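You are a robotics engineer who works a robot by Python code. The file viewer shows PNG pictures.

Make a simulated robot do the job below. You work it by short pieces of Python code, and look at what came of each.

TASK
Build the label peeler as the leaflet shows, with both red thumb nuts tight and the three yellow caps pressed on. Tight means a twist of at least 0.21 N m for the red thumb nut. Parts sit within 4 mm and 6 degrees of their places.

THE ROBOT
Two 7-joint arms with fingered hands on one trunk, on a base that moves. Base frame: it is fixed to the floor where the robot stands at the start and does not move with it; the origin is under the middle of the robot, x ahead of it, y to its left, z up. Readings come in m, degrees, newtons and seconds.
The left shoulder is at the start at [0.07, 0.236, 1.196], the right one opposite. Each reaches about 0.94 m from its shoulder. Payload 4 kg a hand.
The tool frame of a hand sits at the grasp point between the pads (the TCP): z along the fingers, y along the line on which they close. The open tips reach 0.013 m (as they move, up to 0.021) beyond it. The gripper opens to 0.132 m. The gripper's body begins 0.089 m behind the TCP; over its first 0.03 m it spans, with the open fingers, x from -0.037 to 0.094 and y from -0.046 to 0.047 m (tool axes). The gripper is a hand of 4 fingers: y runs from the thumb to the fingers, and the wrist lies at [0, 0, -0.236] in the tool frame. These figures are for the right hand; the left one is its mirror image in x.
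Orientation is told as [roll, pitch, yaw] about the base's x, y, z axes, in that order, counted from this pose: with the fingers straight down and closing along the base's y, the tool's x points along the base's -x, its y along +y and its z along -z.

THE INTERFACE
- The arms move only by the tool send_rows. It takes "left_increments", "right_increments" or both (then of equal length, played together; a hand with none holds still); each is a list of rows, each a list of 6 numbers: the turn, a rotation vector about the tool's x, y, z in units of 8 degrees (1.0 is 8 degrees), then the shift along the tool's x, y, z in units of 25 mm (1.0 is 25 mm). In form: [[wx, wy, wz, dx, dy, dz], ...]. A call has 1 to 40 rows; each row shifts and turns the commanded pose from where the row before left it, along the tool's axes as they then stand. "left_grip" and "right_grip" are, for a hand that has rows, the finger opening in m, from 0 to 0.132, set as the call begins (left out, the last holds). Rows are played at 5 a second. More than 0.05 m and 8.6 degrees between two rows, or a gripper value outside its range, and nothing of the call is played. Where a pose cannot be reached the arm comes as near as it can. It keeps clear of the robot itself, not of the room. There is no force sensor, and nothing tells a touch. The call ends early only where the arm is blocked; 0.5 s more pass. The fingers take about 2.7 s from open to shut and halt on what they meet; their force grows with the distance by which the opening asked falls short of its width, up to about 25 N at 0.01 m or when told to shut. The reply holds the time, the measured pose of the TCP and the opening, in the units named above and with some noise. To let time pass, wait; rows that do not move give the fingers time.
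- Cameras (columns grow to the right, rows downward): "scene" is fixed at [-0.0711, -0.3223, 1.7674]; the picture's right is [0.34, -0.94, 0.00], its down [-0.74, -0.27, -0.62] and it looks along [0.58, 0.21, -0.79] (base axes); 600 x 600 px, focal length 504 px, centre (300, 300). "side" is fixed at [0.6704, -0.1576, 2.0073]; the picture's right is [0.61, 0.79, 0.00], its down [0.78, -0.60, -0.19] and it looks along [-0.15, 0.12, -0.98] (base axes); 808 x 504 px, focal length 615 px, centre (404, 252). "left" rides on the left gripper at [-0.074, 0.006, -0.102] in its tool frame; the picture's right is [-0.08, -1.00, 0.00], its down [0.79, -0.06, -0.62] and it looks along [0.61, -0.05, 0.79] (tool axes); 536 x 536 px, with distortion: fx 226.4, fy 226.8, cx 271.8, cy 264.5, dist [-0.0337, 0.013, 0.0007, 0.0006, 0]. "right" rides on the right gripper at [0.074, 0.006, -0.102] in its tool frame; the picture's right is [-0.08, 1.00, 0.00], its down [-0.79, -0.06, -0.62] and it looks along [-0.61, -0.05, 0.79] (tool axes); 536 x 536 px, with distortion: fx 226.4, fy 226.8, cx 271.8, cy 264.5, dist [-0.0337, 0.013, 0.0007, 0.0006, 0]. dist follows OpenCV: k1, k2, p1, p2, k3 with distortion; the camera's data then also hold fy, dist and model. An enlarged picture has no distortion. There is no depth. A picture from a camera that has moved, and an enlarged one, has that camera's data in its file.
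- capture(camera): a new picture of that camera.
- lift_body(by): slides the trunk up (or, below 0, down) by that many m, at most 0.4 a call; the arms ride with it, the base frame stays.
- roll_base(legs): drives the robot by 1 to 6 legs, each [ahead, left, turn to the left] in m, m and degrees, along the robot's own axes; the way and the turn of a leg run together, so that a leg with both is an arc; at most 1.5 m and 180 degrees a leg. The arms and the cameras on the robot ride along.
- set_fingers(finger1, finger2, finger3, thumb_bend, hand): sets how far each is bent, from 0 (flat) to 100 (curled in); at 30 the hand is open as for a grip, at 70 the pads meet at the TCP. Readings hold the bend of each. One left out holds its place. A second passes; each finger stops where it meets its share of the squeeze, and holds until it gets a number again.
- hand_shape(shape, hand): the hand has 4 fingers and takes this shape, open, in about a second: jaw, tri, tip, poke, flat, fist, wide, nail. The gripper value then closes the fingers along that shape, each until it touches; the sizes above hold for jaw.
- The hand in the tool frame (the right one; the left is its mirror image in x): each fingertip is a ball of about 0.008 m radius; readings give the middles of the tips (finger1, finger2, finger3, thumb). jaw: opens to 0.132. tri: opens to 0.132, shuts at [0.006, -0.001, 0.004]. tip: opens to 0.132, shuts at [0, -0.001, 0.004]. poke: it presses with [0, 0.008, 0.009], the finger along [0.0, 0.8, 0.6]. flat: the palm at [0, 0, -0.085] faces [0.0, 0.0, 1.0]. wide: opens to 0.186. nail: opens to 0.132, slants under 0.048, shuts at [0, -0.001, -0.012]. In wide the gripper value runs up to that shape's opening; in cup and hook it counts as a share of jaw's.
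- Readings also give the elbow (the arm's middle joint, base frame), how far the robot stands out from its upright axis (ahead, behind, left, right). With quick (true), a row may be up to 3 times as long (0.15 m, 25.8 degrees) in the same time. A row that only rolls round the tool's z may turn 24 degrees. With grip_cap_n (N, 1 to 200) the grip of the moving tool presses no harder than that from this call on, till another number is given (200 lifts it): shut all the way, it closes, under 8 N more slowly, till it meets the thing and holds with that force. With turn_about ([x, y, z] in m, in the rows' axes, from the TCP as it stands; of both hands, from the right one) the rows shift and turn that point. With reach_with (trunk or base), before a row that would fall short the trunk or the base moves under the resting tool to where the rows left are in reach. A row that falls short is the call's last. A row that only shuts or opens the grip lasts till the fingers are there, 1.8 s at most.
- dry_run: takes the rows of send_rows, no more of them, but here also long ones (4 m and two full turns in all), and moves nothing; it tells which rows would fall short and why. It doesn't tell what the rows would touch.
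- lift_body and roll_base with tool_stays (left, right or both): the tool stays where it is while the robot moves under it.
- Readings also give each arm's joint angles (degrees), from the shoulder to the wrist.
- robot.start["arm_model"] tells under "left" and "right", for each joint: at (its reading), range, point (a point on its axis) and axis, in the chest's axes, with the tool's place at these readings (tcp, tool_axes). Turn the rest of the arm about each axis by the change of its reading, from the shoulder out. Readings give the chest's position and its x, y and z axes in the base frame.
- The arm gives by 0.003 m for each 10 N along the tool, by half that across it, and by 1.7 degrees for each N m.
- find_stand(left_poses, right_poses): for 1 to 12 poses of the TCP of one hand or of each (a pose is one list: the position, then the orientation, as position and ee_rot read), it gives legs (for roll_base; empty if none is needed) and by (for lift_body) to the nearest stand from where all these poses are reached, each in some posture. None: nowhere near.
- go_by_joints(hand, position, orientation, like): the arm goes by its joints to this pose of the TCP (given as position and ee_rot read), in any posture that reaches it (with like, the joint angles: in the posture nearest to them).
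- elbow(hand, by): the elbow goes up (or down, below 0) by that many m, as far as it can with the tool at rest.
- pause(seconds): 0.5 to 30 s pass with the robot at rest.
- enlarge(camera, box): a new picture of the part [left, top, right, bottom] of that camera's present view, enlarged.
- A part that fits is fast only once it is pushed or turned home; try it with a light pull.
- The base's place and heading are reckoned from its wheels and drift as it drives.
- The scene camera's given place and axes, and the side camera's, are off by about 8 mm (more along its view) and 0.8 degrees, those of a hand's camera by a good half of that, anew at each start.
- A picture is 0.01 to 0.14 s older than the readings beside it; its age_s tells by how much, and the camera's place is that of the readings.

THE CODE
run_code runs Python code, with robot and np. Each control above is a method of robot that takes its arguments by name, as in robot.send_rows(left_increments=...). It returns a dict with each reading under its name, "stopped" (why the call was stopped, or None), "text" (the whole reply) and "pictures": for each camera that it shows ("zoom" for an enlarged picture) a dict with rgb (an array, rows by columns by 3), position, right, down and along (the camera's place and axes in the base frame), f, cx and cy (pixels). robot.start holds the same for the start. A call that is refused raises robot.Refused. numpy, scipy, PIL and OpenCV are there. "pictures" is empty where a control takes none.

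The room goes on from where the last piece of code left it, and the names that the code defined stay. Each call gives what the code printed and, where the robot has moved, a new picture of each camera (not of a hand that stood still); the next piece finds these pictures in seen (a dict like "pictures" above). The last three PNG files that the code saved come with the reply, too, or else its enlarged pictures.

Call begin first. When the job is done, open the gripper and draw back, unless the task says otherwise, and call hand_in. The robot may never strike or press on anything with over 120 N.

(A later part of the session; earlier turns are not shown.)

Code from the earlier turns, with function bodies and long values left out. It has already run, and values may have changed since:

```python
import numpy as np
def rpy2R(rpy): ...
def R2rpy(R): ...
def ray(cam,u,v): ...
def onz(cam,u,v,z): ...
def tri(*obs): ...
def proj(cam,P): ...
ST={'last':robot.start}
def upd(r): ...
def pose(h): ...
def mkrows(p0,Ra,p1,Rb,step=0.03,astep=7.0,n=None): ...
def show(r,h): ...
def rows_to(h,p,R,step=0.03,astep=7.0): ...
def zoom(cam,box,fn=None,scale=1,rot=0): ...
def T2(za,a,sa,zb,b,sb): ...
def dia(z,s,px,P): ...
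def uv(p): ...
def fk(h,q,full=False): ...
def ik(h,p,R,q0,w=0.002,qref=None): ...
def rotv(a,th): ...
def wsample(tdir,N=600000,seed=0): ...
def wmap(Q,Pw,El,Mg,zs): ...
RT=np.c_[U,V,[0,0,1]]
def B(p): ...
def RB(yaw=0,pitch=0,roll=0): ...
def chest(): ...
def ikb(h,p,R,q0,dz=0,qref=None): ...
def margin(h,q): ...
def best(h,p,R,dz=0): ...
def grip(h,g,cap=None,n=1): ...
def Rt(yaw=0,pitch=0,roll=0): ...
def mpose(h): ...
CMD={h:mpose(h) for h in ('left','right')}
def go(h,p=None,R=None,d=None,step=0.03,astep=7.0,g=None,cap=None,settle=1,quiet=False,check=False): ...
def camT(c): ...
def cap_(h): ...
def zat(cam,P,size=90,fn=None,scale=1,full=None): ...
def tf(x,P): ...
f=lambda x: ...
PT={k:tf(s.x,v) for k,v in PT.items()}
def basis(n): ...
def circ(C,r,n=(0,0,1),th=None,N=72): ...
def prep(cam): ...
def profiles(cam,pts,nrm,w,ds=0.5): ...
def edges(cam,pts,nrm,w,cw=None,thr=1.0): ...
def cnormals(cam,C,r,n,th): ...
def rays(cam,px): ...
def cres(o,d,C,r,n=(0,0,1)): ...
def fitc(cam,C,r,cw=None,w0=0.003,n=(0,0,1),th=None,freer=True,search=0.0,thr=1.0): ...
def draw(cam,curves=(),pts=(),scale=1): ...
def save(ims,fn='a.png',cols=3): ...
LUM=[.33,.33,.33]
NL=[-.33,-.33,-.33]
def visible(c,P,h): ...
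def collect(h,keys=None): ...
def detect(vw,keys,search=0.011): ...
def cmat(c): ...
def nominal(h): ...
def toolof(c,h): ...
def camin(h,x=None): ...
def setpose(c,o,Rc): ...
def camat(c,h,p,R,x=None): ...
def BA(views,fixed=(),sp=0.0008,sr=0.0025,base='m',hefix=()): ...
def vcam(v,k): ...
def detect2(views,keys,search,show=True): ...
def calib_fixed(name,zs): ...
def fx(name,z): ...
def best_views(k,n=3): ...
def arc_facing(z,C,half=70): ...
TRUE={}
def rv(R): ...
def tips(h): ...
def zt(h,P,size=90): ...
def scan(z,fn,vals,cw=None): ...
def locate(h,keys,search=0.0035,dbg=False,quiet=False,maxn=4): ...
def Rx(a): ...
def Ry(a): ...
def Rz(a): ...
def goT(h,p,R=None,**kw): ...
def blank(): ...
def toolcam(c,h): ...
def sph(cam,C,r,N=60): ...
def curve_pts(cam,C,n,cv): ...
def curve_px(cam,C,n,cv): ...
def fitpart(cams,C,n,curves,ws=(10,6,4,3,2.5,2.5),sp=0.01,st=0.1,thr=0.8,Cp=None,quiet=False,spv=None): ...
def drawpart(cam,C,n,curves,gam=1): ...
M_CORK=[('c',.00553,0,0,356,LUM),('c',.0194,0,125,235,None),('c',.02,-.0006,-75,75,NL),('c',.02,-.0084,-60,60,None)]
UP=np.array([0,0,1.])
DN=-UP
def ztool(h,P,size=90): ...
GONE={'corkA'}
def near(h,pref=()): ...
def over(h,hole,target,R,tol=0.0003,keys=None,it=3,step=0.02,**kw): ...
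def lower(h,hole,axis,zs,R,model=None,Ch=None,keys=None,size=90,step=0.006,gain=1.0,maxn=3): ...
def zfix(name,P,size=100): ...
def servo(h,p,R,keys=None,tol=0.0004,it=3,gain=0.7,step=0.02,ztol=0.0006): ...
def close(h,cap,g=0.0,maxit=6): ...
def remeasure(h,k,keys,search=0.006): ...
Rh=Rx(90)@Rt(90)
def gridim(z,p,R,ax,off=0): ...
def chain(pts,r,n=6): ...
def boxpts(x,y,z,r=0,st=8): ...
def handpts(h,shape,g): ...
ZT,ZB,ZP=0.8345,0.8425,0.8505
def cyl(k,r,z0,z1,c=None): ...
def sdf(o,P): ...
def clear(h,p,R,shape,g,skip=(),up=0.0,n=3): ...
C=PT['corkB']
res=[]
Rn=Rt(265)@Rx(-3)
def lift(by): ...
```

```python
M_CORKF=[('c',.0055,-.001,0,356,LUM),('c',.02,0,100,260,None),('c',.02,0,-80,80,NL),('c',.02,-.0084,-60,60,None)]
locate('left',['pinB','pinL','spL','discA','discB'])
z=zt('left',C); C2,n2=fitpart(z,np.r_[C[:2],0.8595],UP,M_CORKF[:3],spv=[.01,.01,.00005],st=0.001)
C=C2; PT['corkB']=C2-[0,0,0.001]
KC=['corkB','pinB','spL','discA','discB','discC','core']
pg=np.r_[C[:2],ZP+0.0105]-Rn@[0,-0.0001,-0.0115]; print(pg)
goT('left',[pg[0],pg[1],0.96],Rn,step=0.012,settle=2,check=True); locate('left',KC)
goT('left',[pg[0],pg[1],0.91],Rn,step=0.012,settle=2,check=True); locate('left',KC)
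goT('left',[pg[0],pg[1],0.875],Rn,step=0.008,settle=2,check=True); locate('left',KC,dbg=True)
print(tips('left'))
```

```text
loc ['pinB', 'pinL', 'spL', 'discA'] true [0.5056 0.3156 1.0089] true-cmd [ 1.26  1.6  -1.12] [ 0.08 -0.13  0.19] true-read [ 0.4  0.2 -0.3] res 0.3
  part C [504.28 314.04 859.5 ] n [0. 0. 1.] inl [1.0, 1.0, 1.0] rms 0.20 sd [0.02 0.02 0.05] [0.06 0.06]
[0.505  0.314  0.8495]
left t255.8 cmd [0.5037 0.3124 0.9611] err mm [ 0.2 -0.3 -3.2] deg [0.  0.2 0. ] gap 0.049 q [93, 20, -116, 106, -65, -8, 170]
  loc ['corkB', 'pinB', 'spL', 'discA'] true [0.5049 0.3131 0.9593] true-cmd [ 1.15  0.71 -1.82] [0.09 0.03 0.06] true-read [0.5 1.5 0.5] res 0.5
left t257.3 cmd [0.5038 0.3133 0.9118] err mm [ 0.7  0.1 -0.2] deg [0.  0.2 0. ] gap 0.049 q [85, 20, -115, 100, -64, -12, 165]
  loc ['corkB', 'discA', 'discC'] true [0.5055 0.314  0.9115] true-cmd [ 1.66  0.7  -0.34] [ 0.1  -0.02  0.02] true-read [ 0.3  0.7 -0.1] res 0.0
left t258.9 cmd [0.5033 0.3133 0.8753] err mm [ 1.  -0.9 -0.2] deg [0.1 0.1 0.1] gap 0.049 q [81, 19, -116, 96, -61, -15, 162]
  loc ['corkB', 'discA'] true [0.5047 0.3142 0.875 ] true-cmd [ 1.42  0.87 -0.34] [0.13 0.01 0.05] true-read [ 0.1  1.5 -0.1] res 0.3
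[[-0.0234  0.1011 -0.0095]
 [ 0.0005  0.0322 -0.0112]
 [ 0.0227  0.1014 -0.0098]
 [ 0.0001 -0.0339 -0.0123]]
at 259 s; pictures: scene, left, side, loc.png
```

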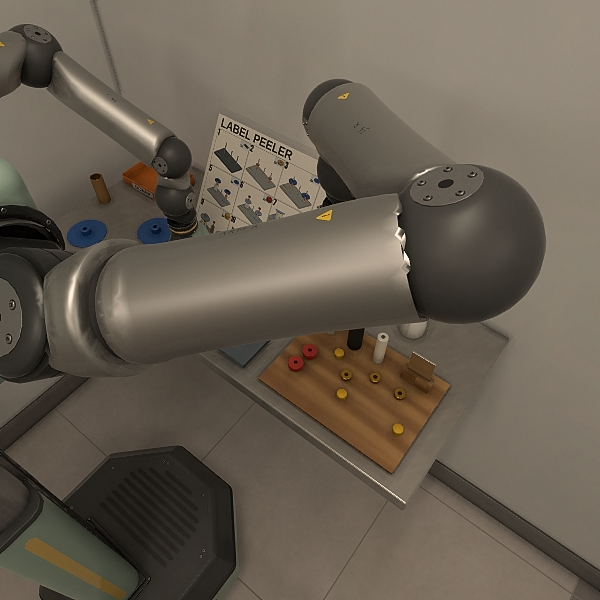

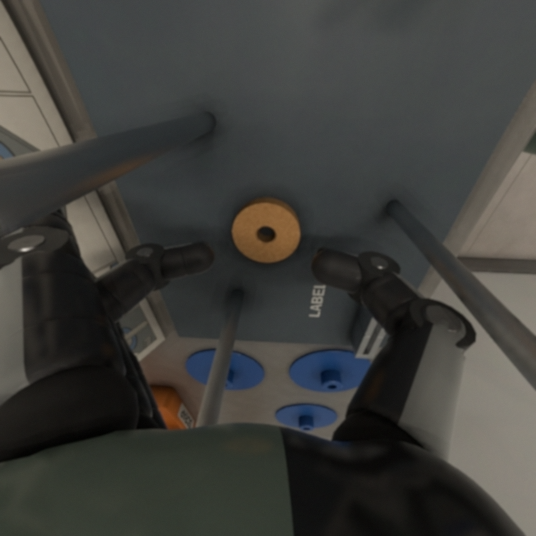

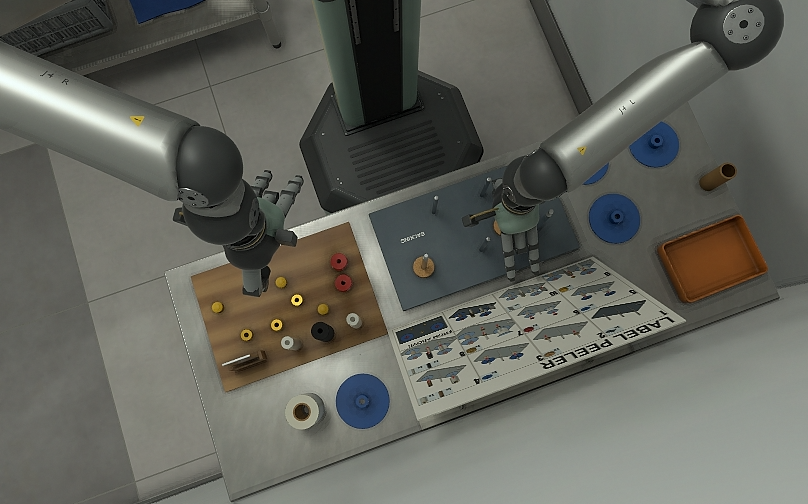

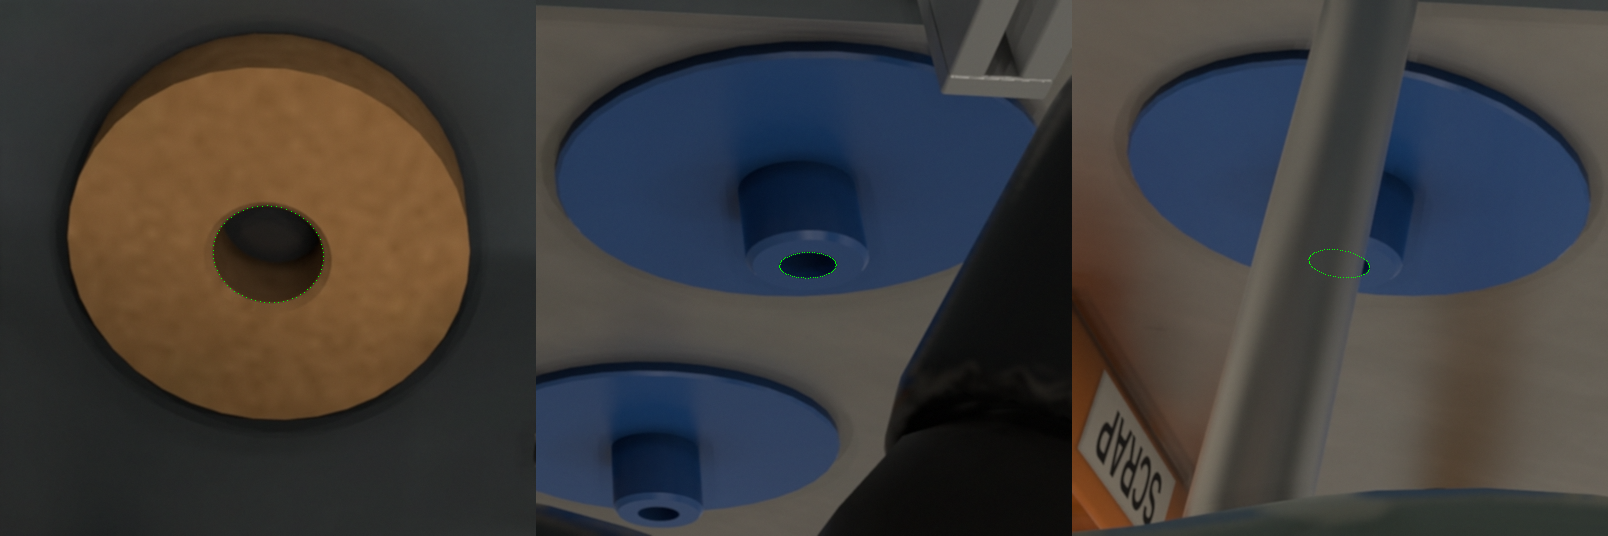

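```python
for yaw in (265,266,267,268,269,270):
    R=Rt(yaw)@Rx(-0.7); p=np.r_[C[:2],ZP+0.01]-R@[0,0,-0.0115]; print(yaw,clear('left',p,R,'nail',0.048,up=0.03,n=4))
Rn=Rt(268)@Rx(-0.7); pg=np.r_[C[:2],ZP+0.01]-Rn@[0,-0.0001,-0.0115]; print(pg)
KC=['corkB','discA','discB','discC']
goT('left',[pg[0],pg[1],0.862],Rn,step=0.006,astep=2,settle=2,check=True); locate('left',KC)
goT('left',[pg[0],pg[1],0.853],Rn,step=0.005,settle=2,check=True); locate('left',KC)
def touch(h,pg,keys,z0,dz=0.001,n=6):
    e0=None
    for i in range(n):
        e=TRUE[h][0]-pg; ec=(TRUE[h][0]-CMD[h][0])[2]
        e0=ec if e0 is None else e0
        go(h,d=[-e[0]*.5,-e[1]*.5,-dz],settle=1,quiet=True); locate(h,keys,maxn=3)
        if (TRUE[h][0]-CMD[h][0])[2]-e0>0.001 or TRUE[h][0][2]<z0: break
touch('left',pg,KC,0.847)
blank()
```

```text
265 [('spL', 4.0), ('pinL', 8.3), ('leaflet', 8.8), ('pinB', 10.9)]
266 [('spL', 5.0), ('pinL', 7.4), ('leaflet', 9.1), ('pinB', 11.5)]
267 [('spL', 5.9), ('pinL', 6.4), ('leaflet', 9.4), ('pinB', 10.4)]
268 [('pinL', 5.5), ('spL', 7.0), ('pinB', 9.3), ('leaflet', 9.7)]
269 [('pinL', 4.6), ('spL', 8.0), ('pinB', 8.2), ('leaflet', 10.0)]
270 [('pinL', 3.8), ('pinB', 7.1), ('spL', 9.0), ('leaflet', 9.8)]
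[0.5045 0.314  0.849 ]
left t259.9 cmd [0.5031 0.3132 0.8623] err mm [ 2.   1.1 -1.1] deg [-0.  -0.2 -0. ] gap 0.049 q [79, 18, -116, 92, -60, -13, 162]
  loc ['corkB', 'discA'] true [0.5052 0.3151 0.8607] true-cmd [ 2.08  1.98 -1.67] [ 0.05 -0.26 -0.  ] true-read [ 0.3  0.6 -0.6] res 0.1
left t260.8 cmd [0.5024 0.3121 0.8547] err mm [ 0.5  0.6 -0.6] deg [ 0.1 -0.3 -0.1] gap 0.049 q [78, 18, -116, 91, -60, -13, 162]
  loc ['corkB', 'discA'] true [0.5047 0.3132 0.8538] true-cmd [ 2.25  1.1  -0.92] [-0.03 -0.23 -0.08] true-read [0.8 0.5 0.1] res 0.0
  loc ['corkB', 'discA'] true [0.5045 0.3139 0.8529] true-cmd [ 2.1   1.4  -0.79] [-0.02 -0.2  -0.06] true-read [0.7 0.4 0.2] res 0.0
  loc ['corkB', 'discA'] true [0.5042 0.3149 0.8519] true-cmd [ 1.86  2.31 -0.78] [ 0.06 -0.27 -0.04] true-read [0.5 1.6 0.1] res 0.3
  loc ['corkB', 'discA'] true [0.5042 0.314  0.851 ] true-cmd [ 1.66  1.88 -0.72] [ 0.02 -0.3  -0.06] true-read [ 0.4  0.1 -0.1] res 0.2
  loc ['corkB', 'discA'] true [0.5047 0.314  0.8501] true-cmd [ 1.97  1.83 -0.57] [ 0.02 -0.22 -0.03] true-read [0.  1.  0.9] res 0.3
  loc ['corkB', 'discA'] true [0.5048 0.3131 0.8494] true-cmd [ 2.18  0.94 -0.26] [-0.04 -0.25 -0.05] true-read [0.1 1.2 0.9] res 0.2
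  loc ['corkB', 'discA'] true [0.5038 0.3135 0.8485] true-cmd [ 1.36  0.86 -0.18] [ 0.05 -0.23 -0.05] true-read [0.3 0.7 0.2] res 0.1
at 264 s; pictures: scene, left, side, z.png
```

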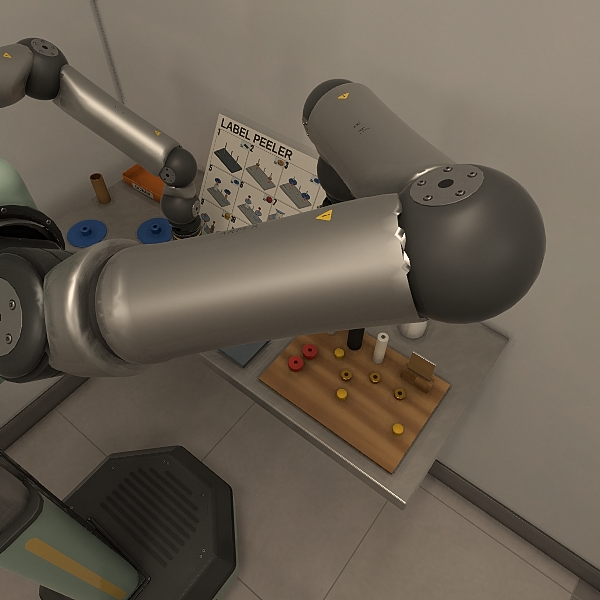

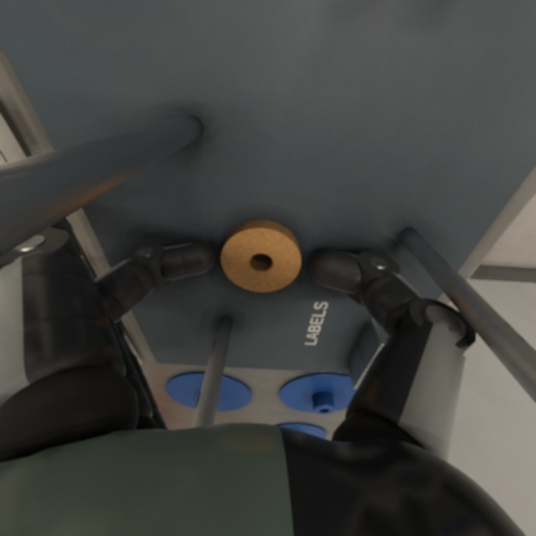

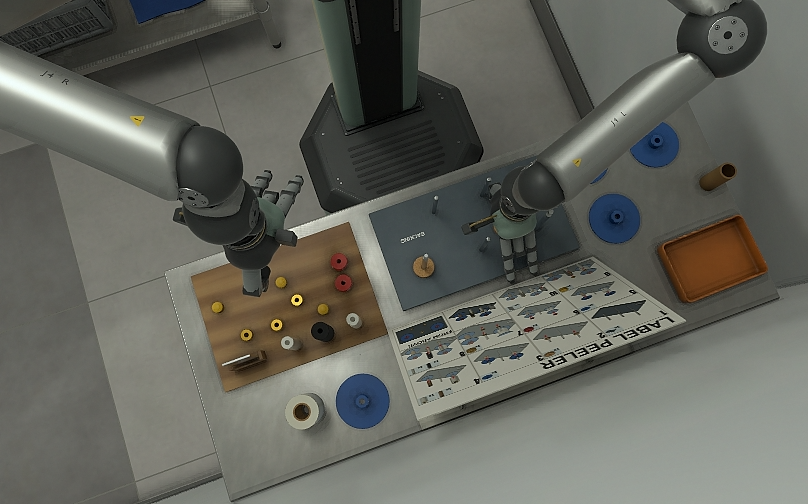

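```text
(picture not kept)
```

```python
print(tips('left'))
close('left',5)
za=ztool('left',[0,0,-0.0105]); C1,n1=fitpart(za,np.array([0,0,-0.0105]),DN,M_CORKF)
go('left',d=[0,0,0.016],step=0.008,settle=3,quiet=True); print(tips('left'),ST['last']['left_finger_gap'])
zc=ztool('left',[0,0,-0.0105]); Ch,nh=fitpart(zc,C1,DN,M_CORKF); save([drawpart(za,C1,n1,M_CORKF,.7),drawpart(zc,Ch,nh,M_CORKF,.7)])
```

```text
[[-0.0234  0.1011 -0.0095]
 [ 0.0005  0.0322 -0.0112]
 [ 0.0227  0.1014 -0.0098]
 [ 0.0005 -0.0344 -0.0132]]
  closed after 3 gap 0.0326 [[-0.0236, 0.0909, -0.0029], [-0.0002, 0.0233, -0.011], [0.0224, 0.0907, -0.0029], [-0.0002, -0.0286, -0.0122]]
  part C [  0.64  -1.8  -10.5 ] n [ 0.0003  0.0007 -1.    ] inl [0.48, 0.95, 0.85, 1.0] rms 0.62 sd [0.05 0.02 0.08] [0.12 0.13]
[[-0.0229  0.0871 -0.0001]
 [-0.0002  0.0233 -0.011 ]
 [ 0.0233  0.0871  0.0007]
 [-0.0002 -0.0286 -0.0122]] 0.0326
  part C [  0.63  -1.81 -10.5 ] n [ 0.0012  0.0009 -1.    ] inl [0.48, 0.9, 0.85, 1.0] rms 0.56 sd [0.05 0.02 0.08] [0.12 0.13]
at 268 s; pictures: scene, left, side, a.png
```

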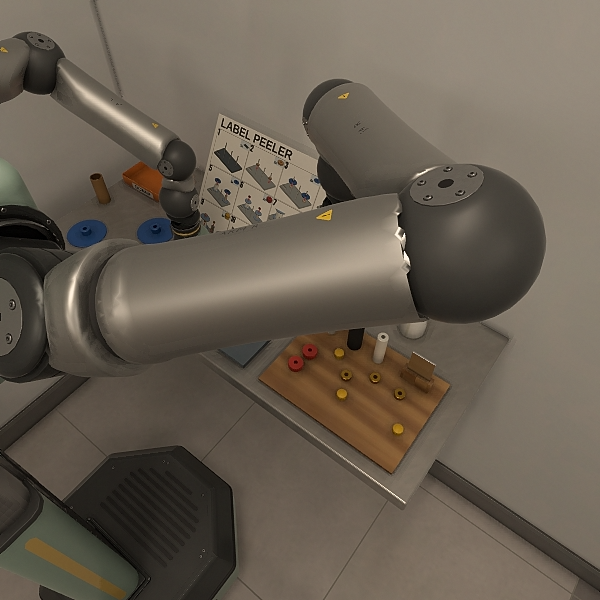

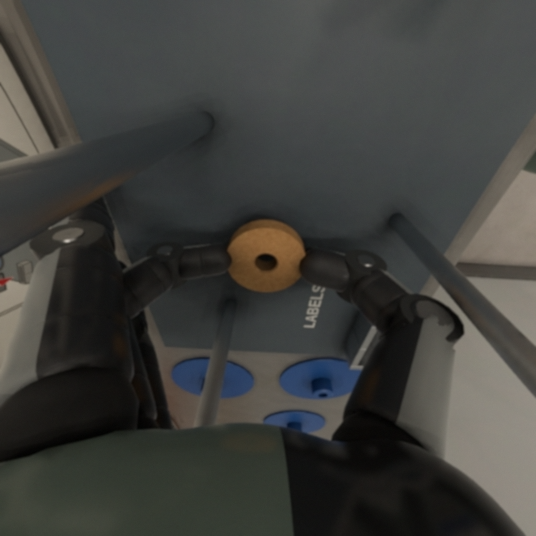

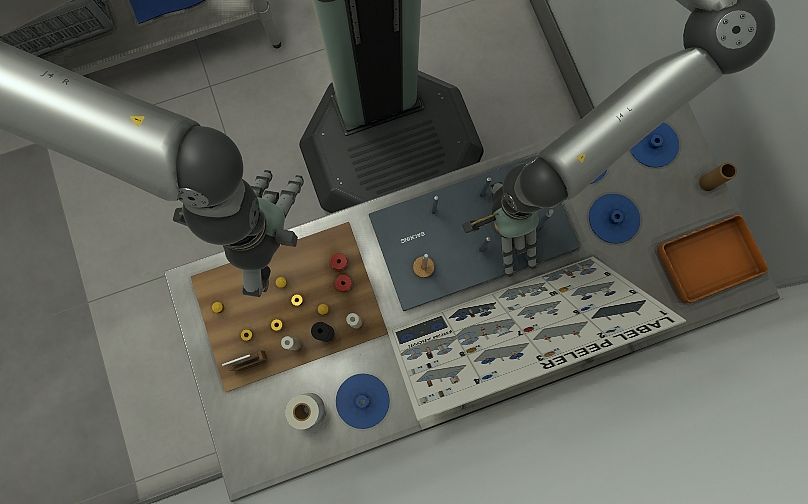

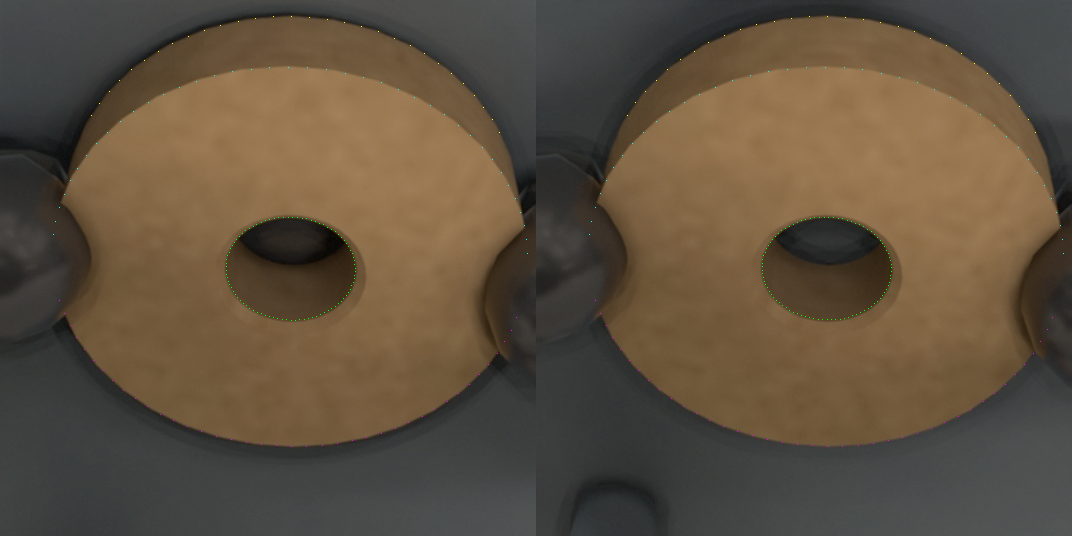

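```python
GONE.add('corkB')
go('left',d=[0,0,0.05],step=0.008,settle=1,check=True); print(tips('left'),ST['last']['left_bend'])
go('left',d=[0,0,0.06],R=Rt(262),step=0.008,settle=1,check=True); print(tips('left'),ST['last']['left_bend'])
go('left',d=[0,0,0.06],R=Rt(250),step=0.012,settle=1,check=True); print(tips('left'),ST['last']['left_bend'])
zc=ztool('left',[0,0,-0.0105]); Ch,nh=fitpart(zc,Ch,DN,M_CORKF); save([drawpart(zc,Ch,nh,M_CORKF,.7)])
```

```text
left t269.8 cmd [0.5025 0.3126 0.9147] err mm [1.5 0.6 0.1] deg [ 0.1 -0.3 -0.1] gap 0.0326 q [84, 20, -113, 100, -66, -10, 167]
[[-0.0229  0.0871 -0.0001]
 [-0.0002  0.0233 -0.011 ]
 [ 0.0233  0.0871  0.0007]
 [-0.0002 -0.0286 -0.0122]] [15.0, 66.0, 15.0, 46.0]
left t271.9 cmd [0.5025 0.3126 0.9747] err mm [1.4 0.6 0.1] deg [-0.  -0.1  0.2] gap 0.0326 q [90, 22, -110, 105, -71, -5, 165]
[[-0.0229  0.0871 -0.0001]
 [-0.0002  0.0233 -0.011 ]
 [ 0.0233  0.0871  0.0007]
 [-0.0002 -0.0286 -0.0122]] [15.0, 66.0, 15.0, 46.0]
left t273.5 cmd [0.5025 0.3126 1.0347] err mm [ 1.  -0.4 -0.4] deg [ 0.1 -0.1  0.2] gap 0.0326 q [101, 22, -111, 110, -71, 3, 157]
[[-0.0229  0.0871 -0.0001]
 [-0.0002  0.0233 -0.011 ]
 [ 0.0233  0.0871  0.0007]
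 [-0.0002 -0.0286 -0.0122]] [15.0, 66.0, 15.0, 46.0]
  part C [  0.68  -1.8  -10.36] n [-0.001  0.001 -1.   ] inl [0.19, 0.95, 0.85, 1.0] rms 0.53 sd [0.06 0.02 0.09] [0.12 0.13]
at 273 s; pictures: scene, left, side, a.png
```

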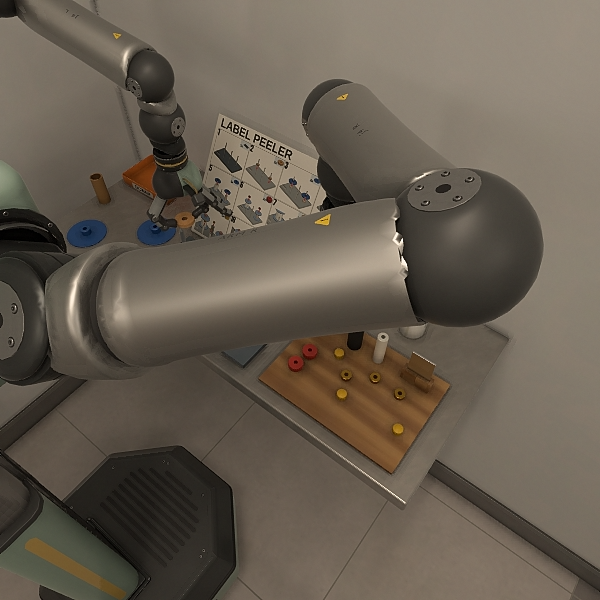

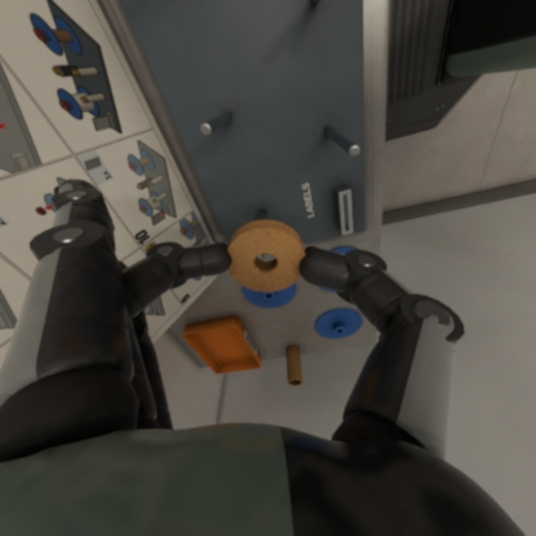

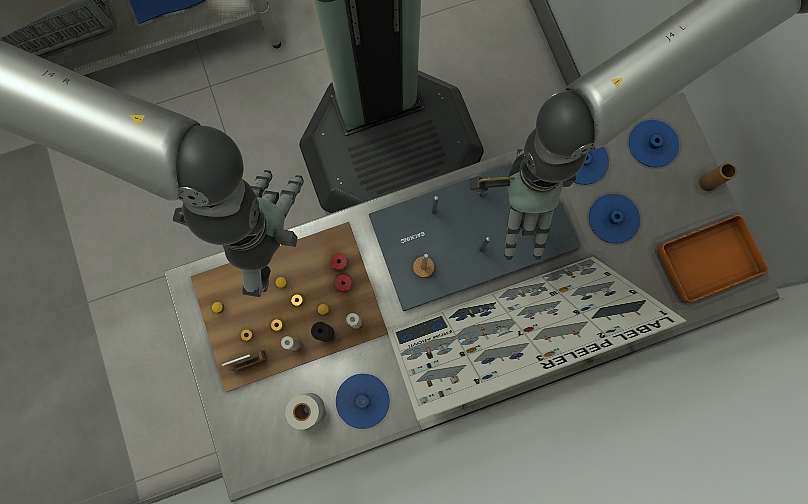

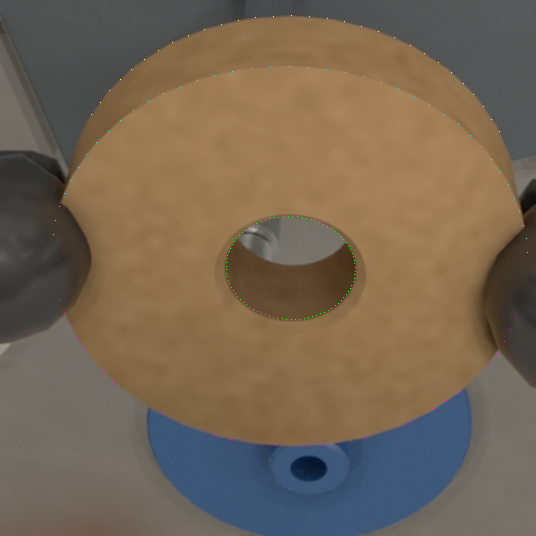

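```python
go('left',[0.49,0.33,1.12],Rt(150),check=True,step=0.015,astep=6,settle=0)
go('left',[0.49,0.31,1.13],Rt(90),check=True,step=0.015,astep=6,settle=0)
RL=Rx(-90)@Rt(90)
go('left',[0.49,0.25,1.13],RL,check=True,step=0.015,astep=5,settle=2)
zc=ztool('left',[0,0,-0.0105]); Ch,nh=fitpart(zc,Ch,DN,M_CORKF)
upd(robot.hand_shape(shape='tip',hand='right')); grip('right',0.056,cap=10)
RR=Rh@Rz(90)
go('right',[0.48,0.0,1.13],Rt(0),check=True,settle=0)
go('right',[0.49,0.16,1.13],RR,check=True,settle=2); print(tips('right'))
pl,Rl=mpose('left'); pr,Rr=mpose('right')
Cw=pl+Rl@(Ch-nh*0.009); Cr=Rr.T@(Cw-pr); print(Cr)
zc=ztool('right',Cr); F=fitc(zc,Cr,.0055,None,search=0.005); Cr,nr_=fitpart(zc,F['C'],DN,M_CORK); save([drawpart(zc,Cr,nr_,M_CORK)])
```

```text
left t277.3 cmd [0.49 0.33 1.12] err mm [ 0.7 -0.8 -2. ] deg [ 0.2 -0.   0. ] gap 0.0326 q [117, 24, -115, 117, -68, 15, 61]
left t279.6 cmd [0.49 0.31 1.13] err mm [ 0.6 -0.8 -1.2] deg [0.1 0.  0. ] gap 0.0326 q [121, 20, -118, 116, -62, 19, 4]
left t284.3 cmd [0.49 0.25 1.13] err mm [ 2.6 -1.6  0.1] deg [-0.  -0.1  0.2] gap 0.0326 q [72, 56, -113, 110, 17, 37, -28]
  part C [  0.8   -1.68 -10.15] n [ 0.0095 -0.0019 -1.    ] inl [0.36, 0.9, 0.23, 0.9] rms 0.60 sd [0.07 0.02 0.11] [0.19 0.16]
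right t289.8 cmd [0.48 0.   1.13] err mm [3.9 1.2 1.9] deg [0.  0.  0.2] gap 0.0564 q [127, 45, -127, 124, -68, 16, 73]
right t292.9 cmd [0.49 0.16 1.13] err mm [ 1.6 -0.2  1.6] deg [-0.   0.1  0.2] gap 0.0563 q [73, 63, -114, 107, 15, 47, 62]
[[ 0.0227  0.1025 -0.0115]
 [-0.0004  0.0354  0.0046]
 [-0.0229  0.101  -0.0108]
 [ 0.0003 -0.0384  0.0036]]
[-0.0026 -0.0007  0.0897]
  part C [-1.2  -1.17 92.33] n [ 0.0023 -0.0002 -1.    ] inl [0.87, 0.56, 0.51, 0.7] rms 0.51 sd [0.11 0.03 0.3 ] [0.37 0.51]
at 293 s; pictures: scene, right, left, side, a.png
```

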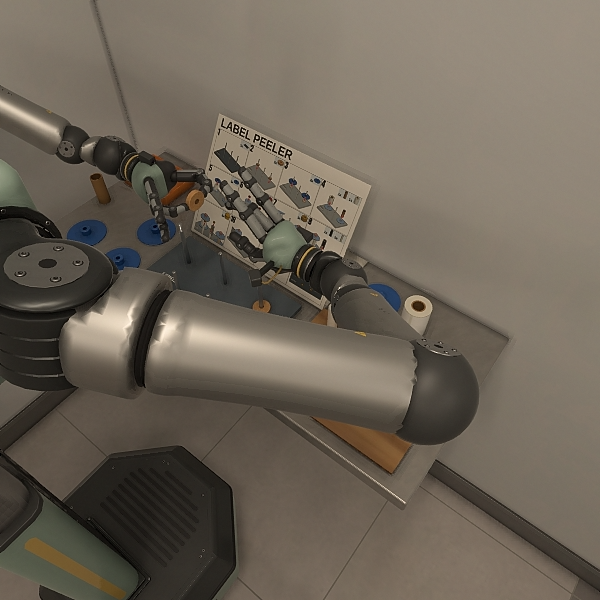

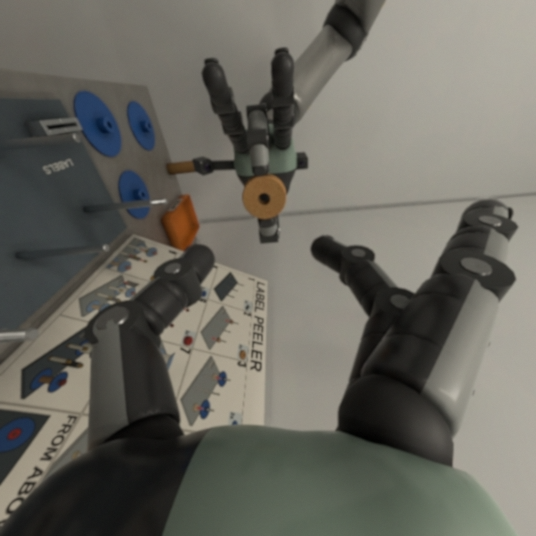

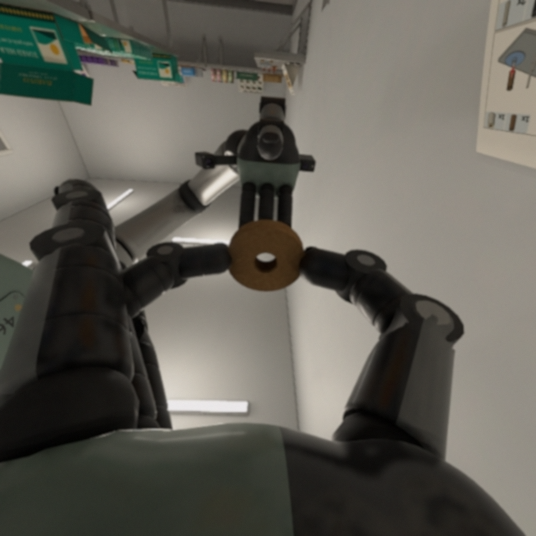

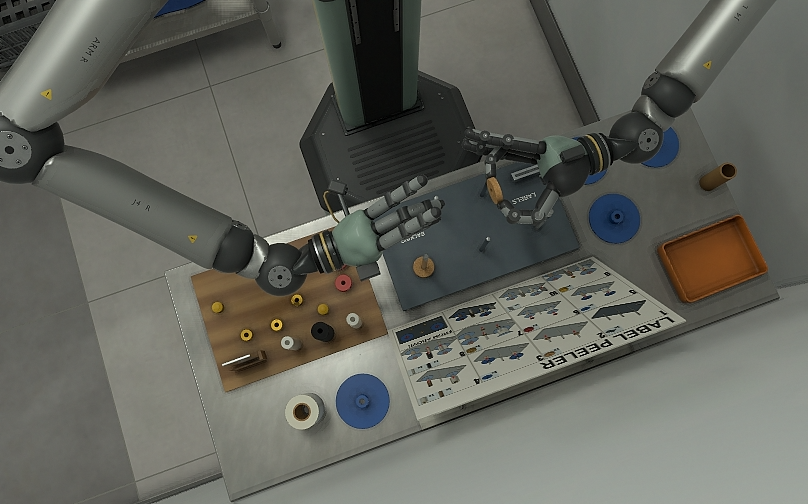

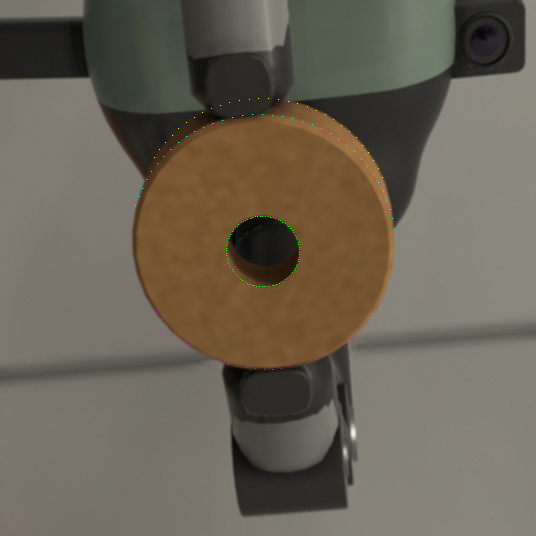

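```python
for tz in (0.03,0.0,0.0):
    d=CMD['right'][1]@(Cr-np.array([0,-0.0003,tz]))
    go('right',d=d,step=0.012,settle=2,quiet=True,check=True)
    Cr=np.array([0,-0.0003,tz]); zc=ztool('right',Cr); F=fitc(zc,Cr,.0055,None,search=0.002); Cr,nr_=fitpart(zc,F['C'],DN,M_CORK)
save([drawpart(zc,Cr,nr_,M_CORK)])
```

```text
part C [ 0.14 -1.92 28.2 ] n [-0.0616 -0.0119 -0.998 ] inl [0.73, 0.85, 0.49, 0.53] rms 0.52 sd [0.11 0.03 0.19] [0.21 0.26]
  part C [-0.27  1.7   1.18] n [-0.0597 -0.011  -0.9982] inl [0.84, 1.0, 0.32, 0.37] rms 0.58 sd [0.11 0.02 0.16] [0.18 0.2 ]
  part C [ 0.97 -1.09  0.24] n [-0.059  -0.0132 -0.9982] inl [0.76, 0.93, 0.3, 0.37] rms 0.59 sd [0.11 0.03 0.16] [0.18 0.21]
at 297 s; pictures: scene, right, left, side, a.png
```

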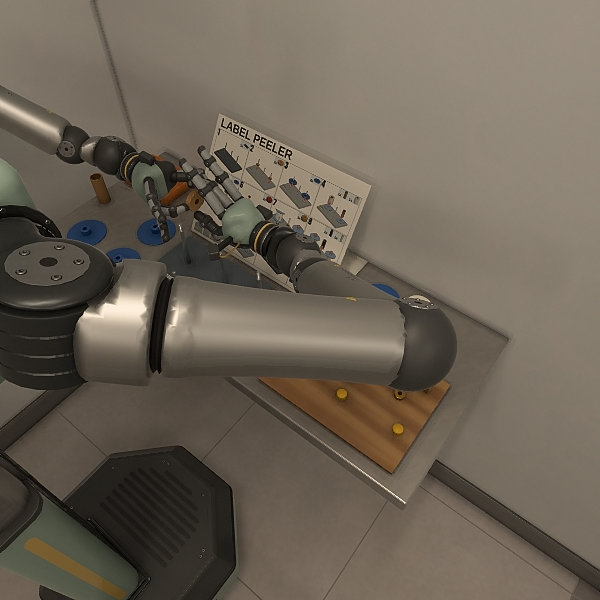

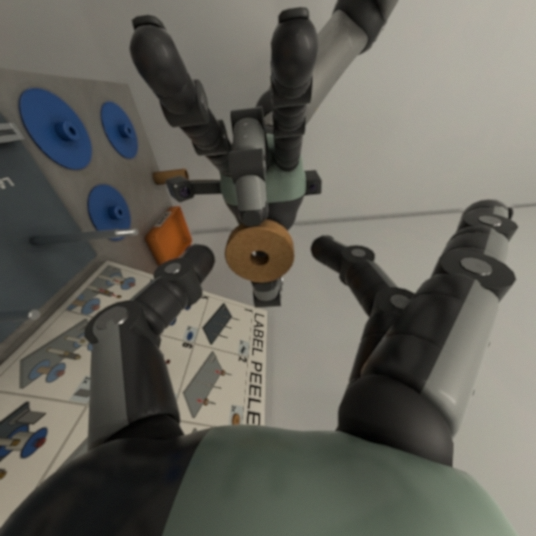

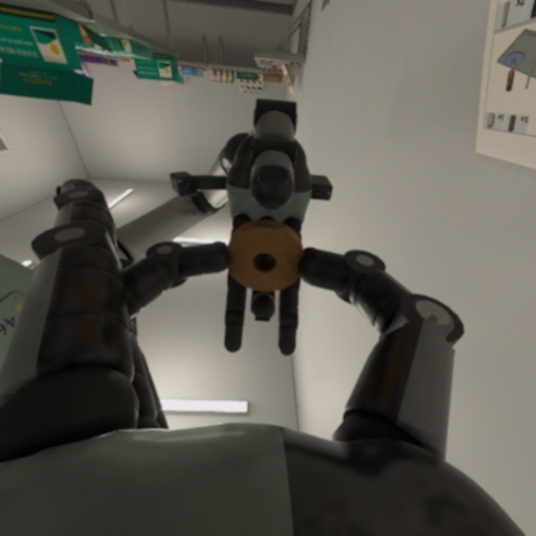

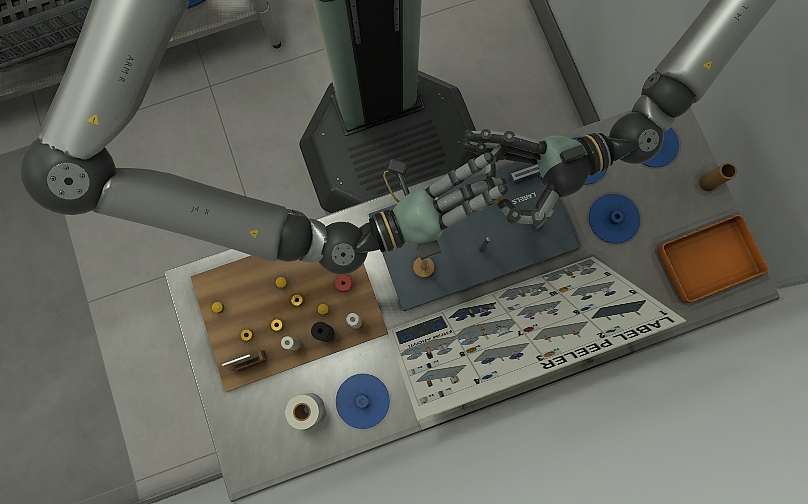

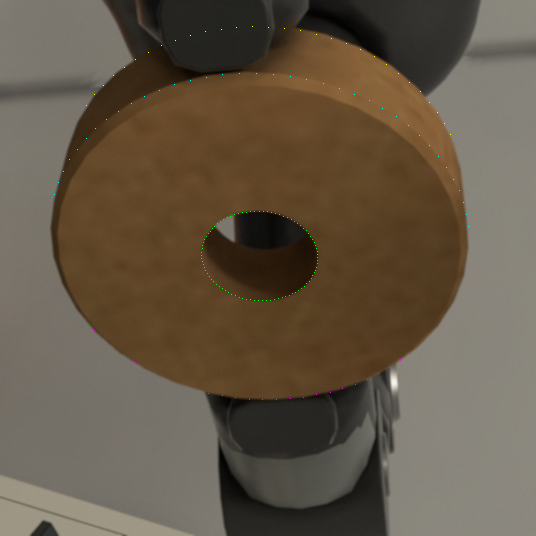

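```python
M_CORK2=[('c',.00553,0,0,356,None),('c',.0194,0,125,235,None),('c',.02,-.009,-65,65,None),('l',.02,-.008,-.001,1,None),('l',.02,-.008,-.001,-1,None)]
Cr,nr_=fitpart(zc,Cr,DN,M_CORK2)
go('right',d=CMD['right'][1]@((Cr-np.array([0,-0.0003,0.0]))*0.7),settle=2,quiet=True)
zc=ztool('right',[0,0,0]); Cr,nr_=fitpart(zc,np.array([0,-0.0003,0.0]),DN,M_CORK2)
close('right',6)
zc=ztool('right',[0,0,0]); Cr,nr_=fitpart(zc,Cr,DN,M_CORK2); im1=drawpart(zc,Cr,nr_,M_CORK2)
save([im1])
```

```text
part C [ 0.39 -1.2   1.03] n [-0.0509 -0.0093 -0.9987] inl [0.85, 0.89, 0.72, 1.0, 1.0] rms 0.42 sd [0.04 0.02 0.06] [0.14 0.17]
  part C [-0.89 -1.12 -0.24] n [ 0.0104 -0.0098 -0.9999] inl [0.83, 0.85, 0.75, 1.0, 1.0] rms 0.42 sd [0.04 0.02 0.06] [0.17 0.18]
  closed after 4 gap 0.0319 [[0.0233, 0.0811, 0.002], [-0.0003, 0.0228, 0.0057], [-0.023, 0.0782, 0.0036], [-0.0002, -0.0268, 0.0043]]
  part C [-1.09 -0.64  0.  ] n [ 0.0206  0.0169 -0.9996] inl [0.92, 0.44, 0.38, 0.9, 0.9] rms 0.65 sd [0.05 0.02 0.07] [0.2  0.24]
at 302 s; pictures: scene, right, left, side, a.png
```

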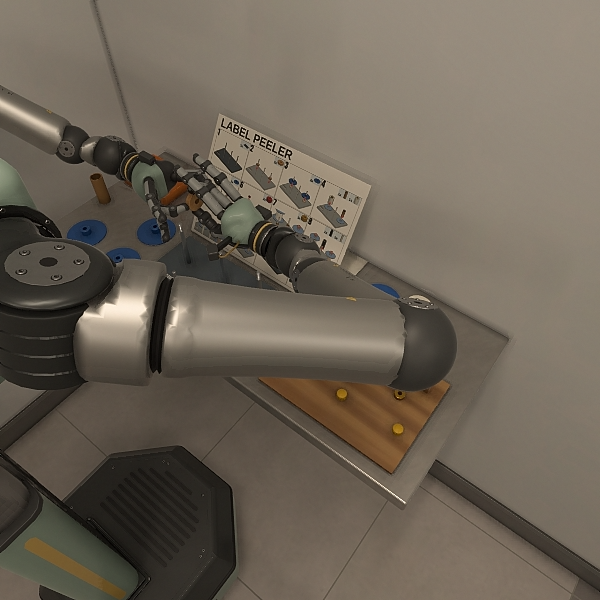

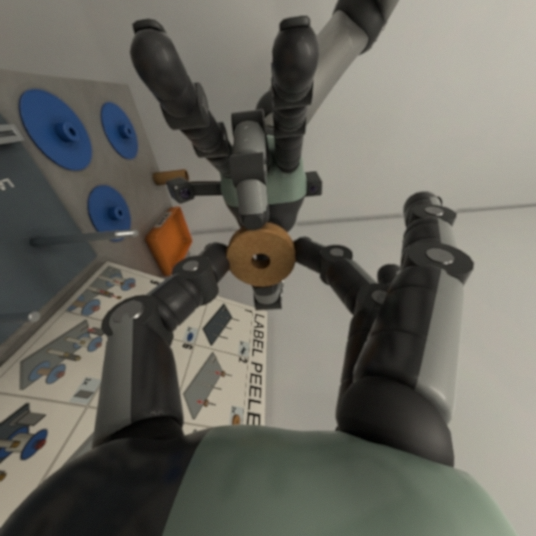

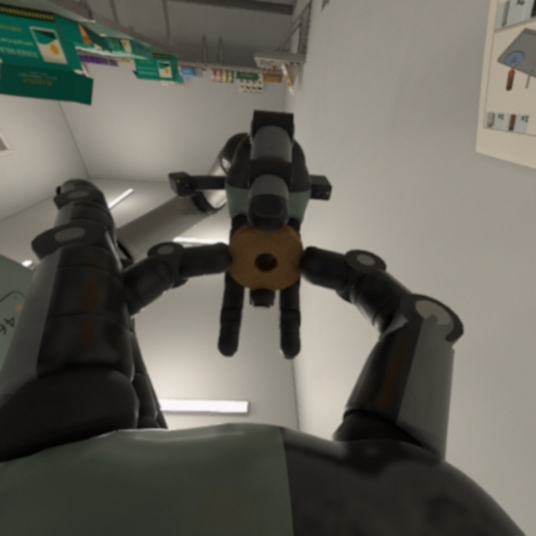

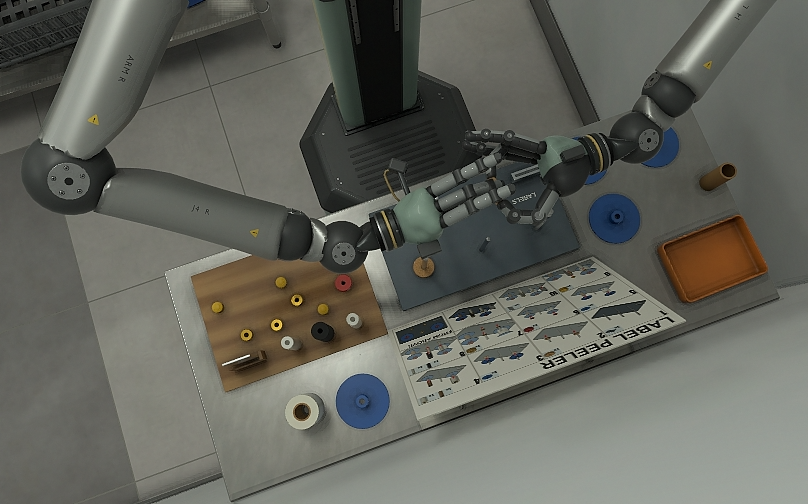

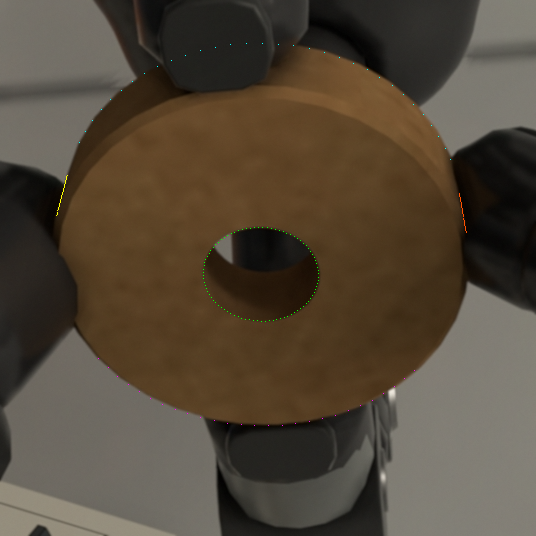

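```python
grip('left',0.048); grip('left',0.048,n=3); print(tips('left'))
go('left',d=[0,0.03,0],step=0.01,settle=0,quiet=True)
go('left',d=[0,0.10,0],step=0.025,settle=0,quiet=True)
zc=ztool('right',[0,0,0]); Ch,nh=fitpart(zc,Cr,DN,M_CORK2); im1=drawpart(zc,Ch,nh,M_CORK2); print(tips('right'))
go('left',[0.50,0.50,1.14],Rt(90),check=True,settle=0,quiet=True)
go('left',[0.50,0.58,1.12],Rt(180),check=True,settle=0)
go('right',[0.50,0.26,1.06],Rt(0),check=True,step=0.015,astep=6,settle=1)
zc=ztool('right',[0,0,0]); Ch,nh=fitpart(zc,Ch,DN,M_CORK2); print(tips('right'),ST['last']['right_bend'])
save([im1,drawpart(zc,Ch,nh,M_CORK2)])
for yaw in range(-40,130,10): print(yaw,clear('right',np.r_[PT['spL'][:2],0.90],Rt(yaw),'tip',0.052,skip=('spL',),up=0.1))
```

```text
[[-0.0229  0.1021 -0.0118]
 [-0.0007  0.0321 -0.0105]
 [ 0.0224  0.1022 -0.0117]
 [ 0.0006 -0.0347 -0.0118]]
  part C [-1.01 -0.48 -0.07] n [ 0.0364  0.027  -0.999 ] inl [0.98, 0.07, 0.72, 0.9, 0.95] rms 0.54 sd [0.05 0.02 0.07] [0.26 0.23]
[[ 0.0233  0.0811  0.002 ]
 [ 0.0003  0.024   0.0043]
 [-0.023   0.0782  0.0036]
 [-0.0002 -0.0268  0.0043]]
left t313.1 cmd [0.5  0.58 1.12] err mm [-0.4  0.9 -0.9] deg [-0.2 -0.   0.2] gap 0.0488 q [124, 61, -126, 117, -78, 12, 53]
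right t316.7 cmd [0.5  0.26 1.06] err mm [2.7 1.7 1.4] deg [ 0.  -0.2  0.1] gap 0.0315 q [112, 3, -120, 102, -58, 16, 98]
  part C [-0.77 -0.3  -0.05] n [ 0.0262  0.0215 -0.9994] inl [0.98, 0.26, 0.97, 0.95, 0.05] rms 0.50 sd [0.06 0.02 0.09] [0.23 0.24]
[[ 0.0233  0.0811  0.002 ]
 [ 0.0003  0.024   0.0043]
 [-0.023   0.0782  0.0036]
 [-0.0002 -0.0268  0.0043]] [22.0, 61.0, 26.0, 60.0]
-40 [('leaflet', 32.1), ('pinL', 51.7), ('discBf', 65.9)]
-30 [('leaflet', 43.0), ('pinL', 56.8), ('pinB', 57.7)]
-20 [('pinB', 50.5), ('leaflet', 55.8), ('discB', 63.6)]
-10 [('pinB', 45.6), ('discBf', 65.2), ('discB', 65.5)]
0 [('pinB', 43.4), ('discB', 62.9), ('discBf', 64.9)]
10 [('pinB', 44.5), ('pinL', 62.8), ('discBf', 65.2)]
20 [('pinB', 48.7), ('pinL', 53.2), ('slot', 57.4)]
30 [('slot', 44.0), ('pinL', 48.0), ('pinB', 55.2)]
40 [('slot', 34.5), ('pinL', 47.5), ('pinB', 63.3)]
50 [('slot', 31.6), ('pinL', 46.9), ('discAf', 67.3)]
60 [('slot', 31.5), ('pinL', 51.0), ('pinB', 64.8)]
70 [('slot', 31.5), ('pinB', 54.0), ('pinL', 60.0)]
80 [('slot', 31.5), ('pinB', 46.9), ('pinL', 51.5)]
90 [('slot', 31.5), ('pinL', 36.8), ('pinB', 44.9)]
100 [('pinL', 20.5), ('slot', 31.5), ('pinB', 44.5)]
110 [('pinL', 5.6), ('slot', 31.6), ('pinB', 46.1)]
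120 [('pinL', 5.9), ('slot', 36.7), ('pinB', 53.1)]
at 317 s; pictures: scene, right, left, side, a.png
```

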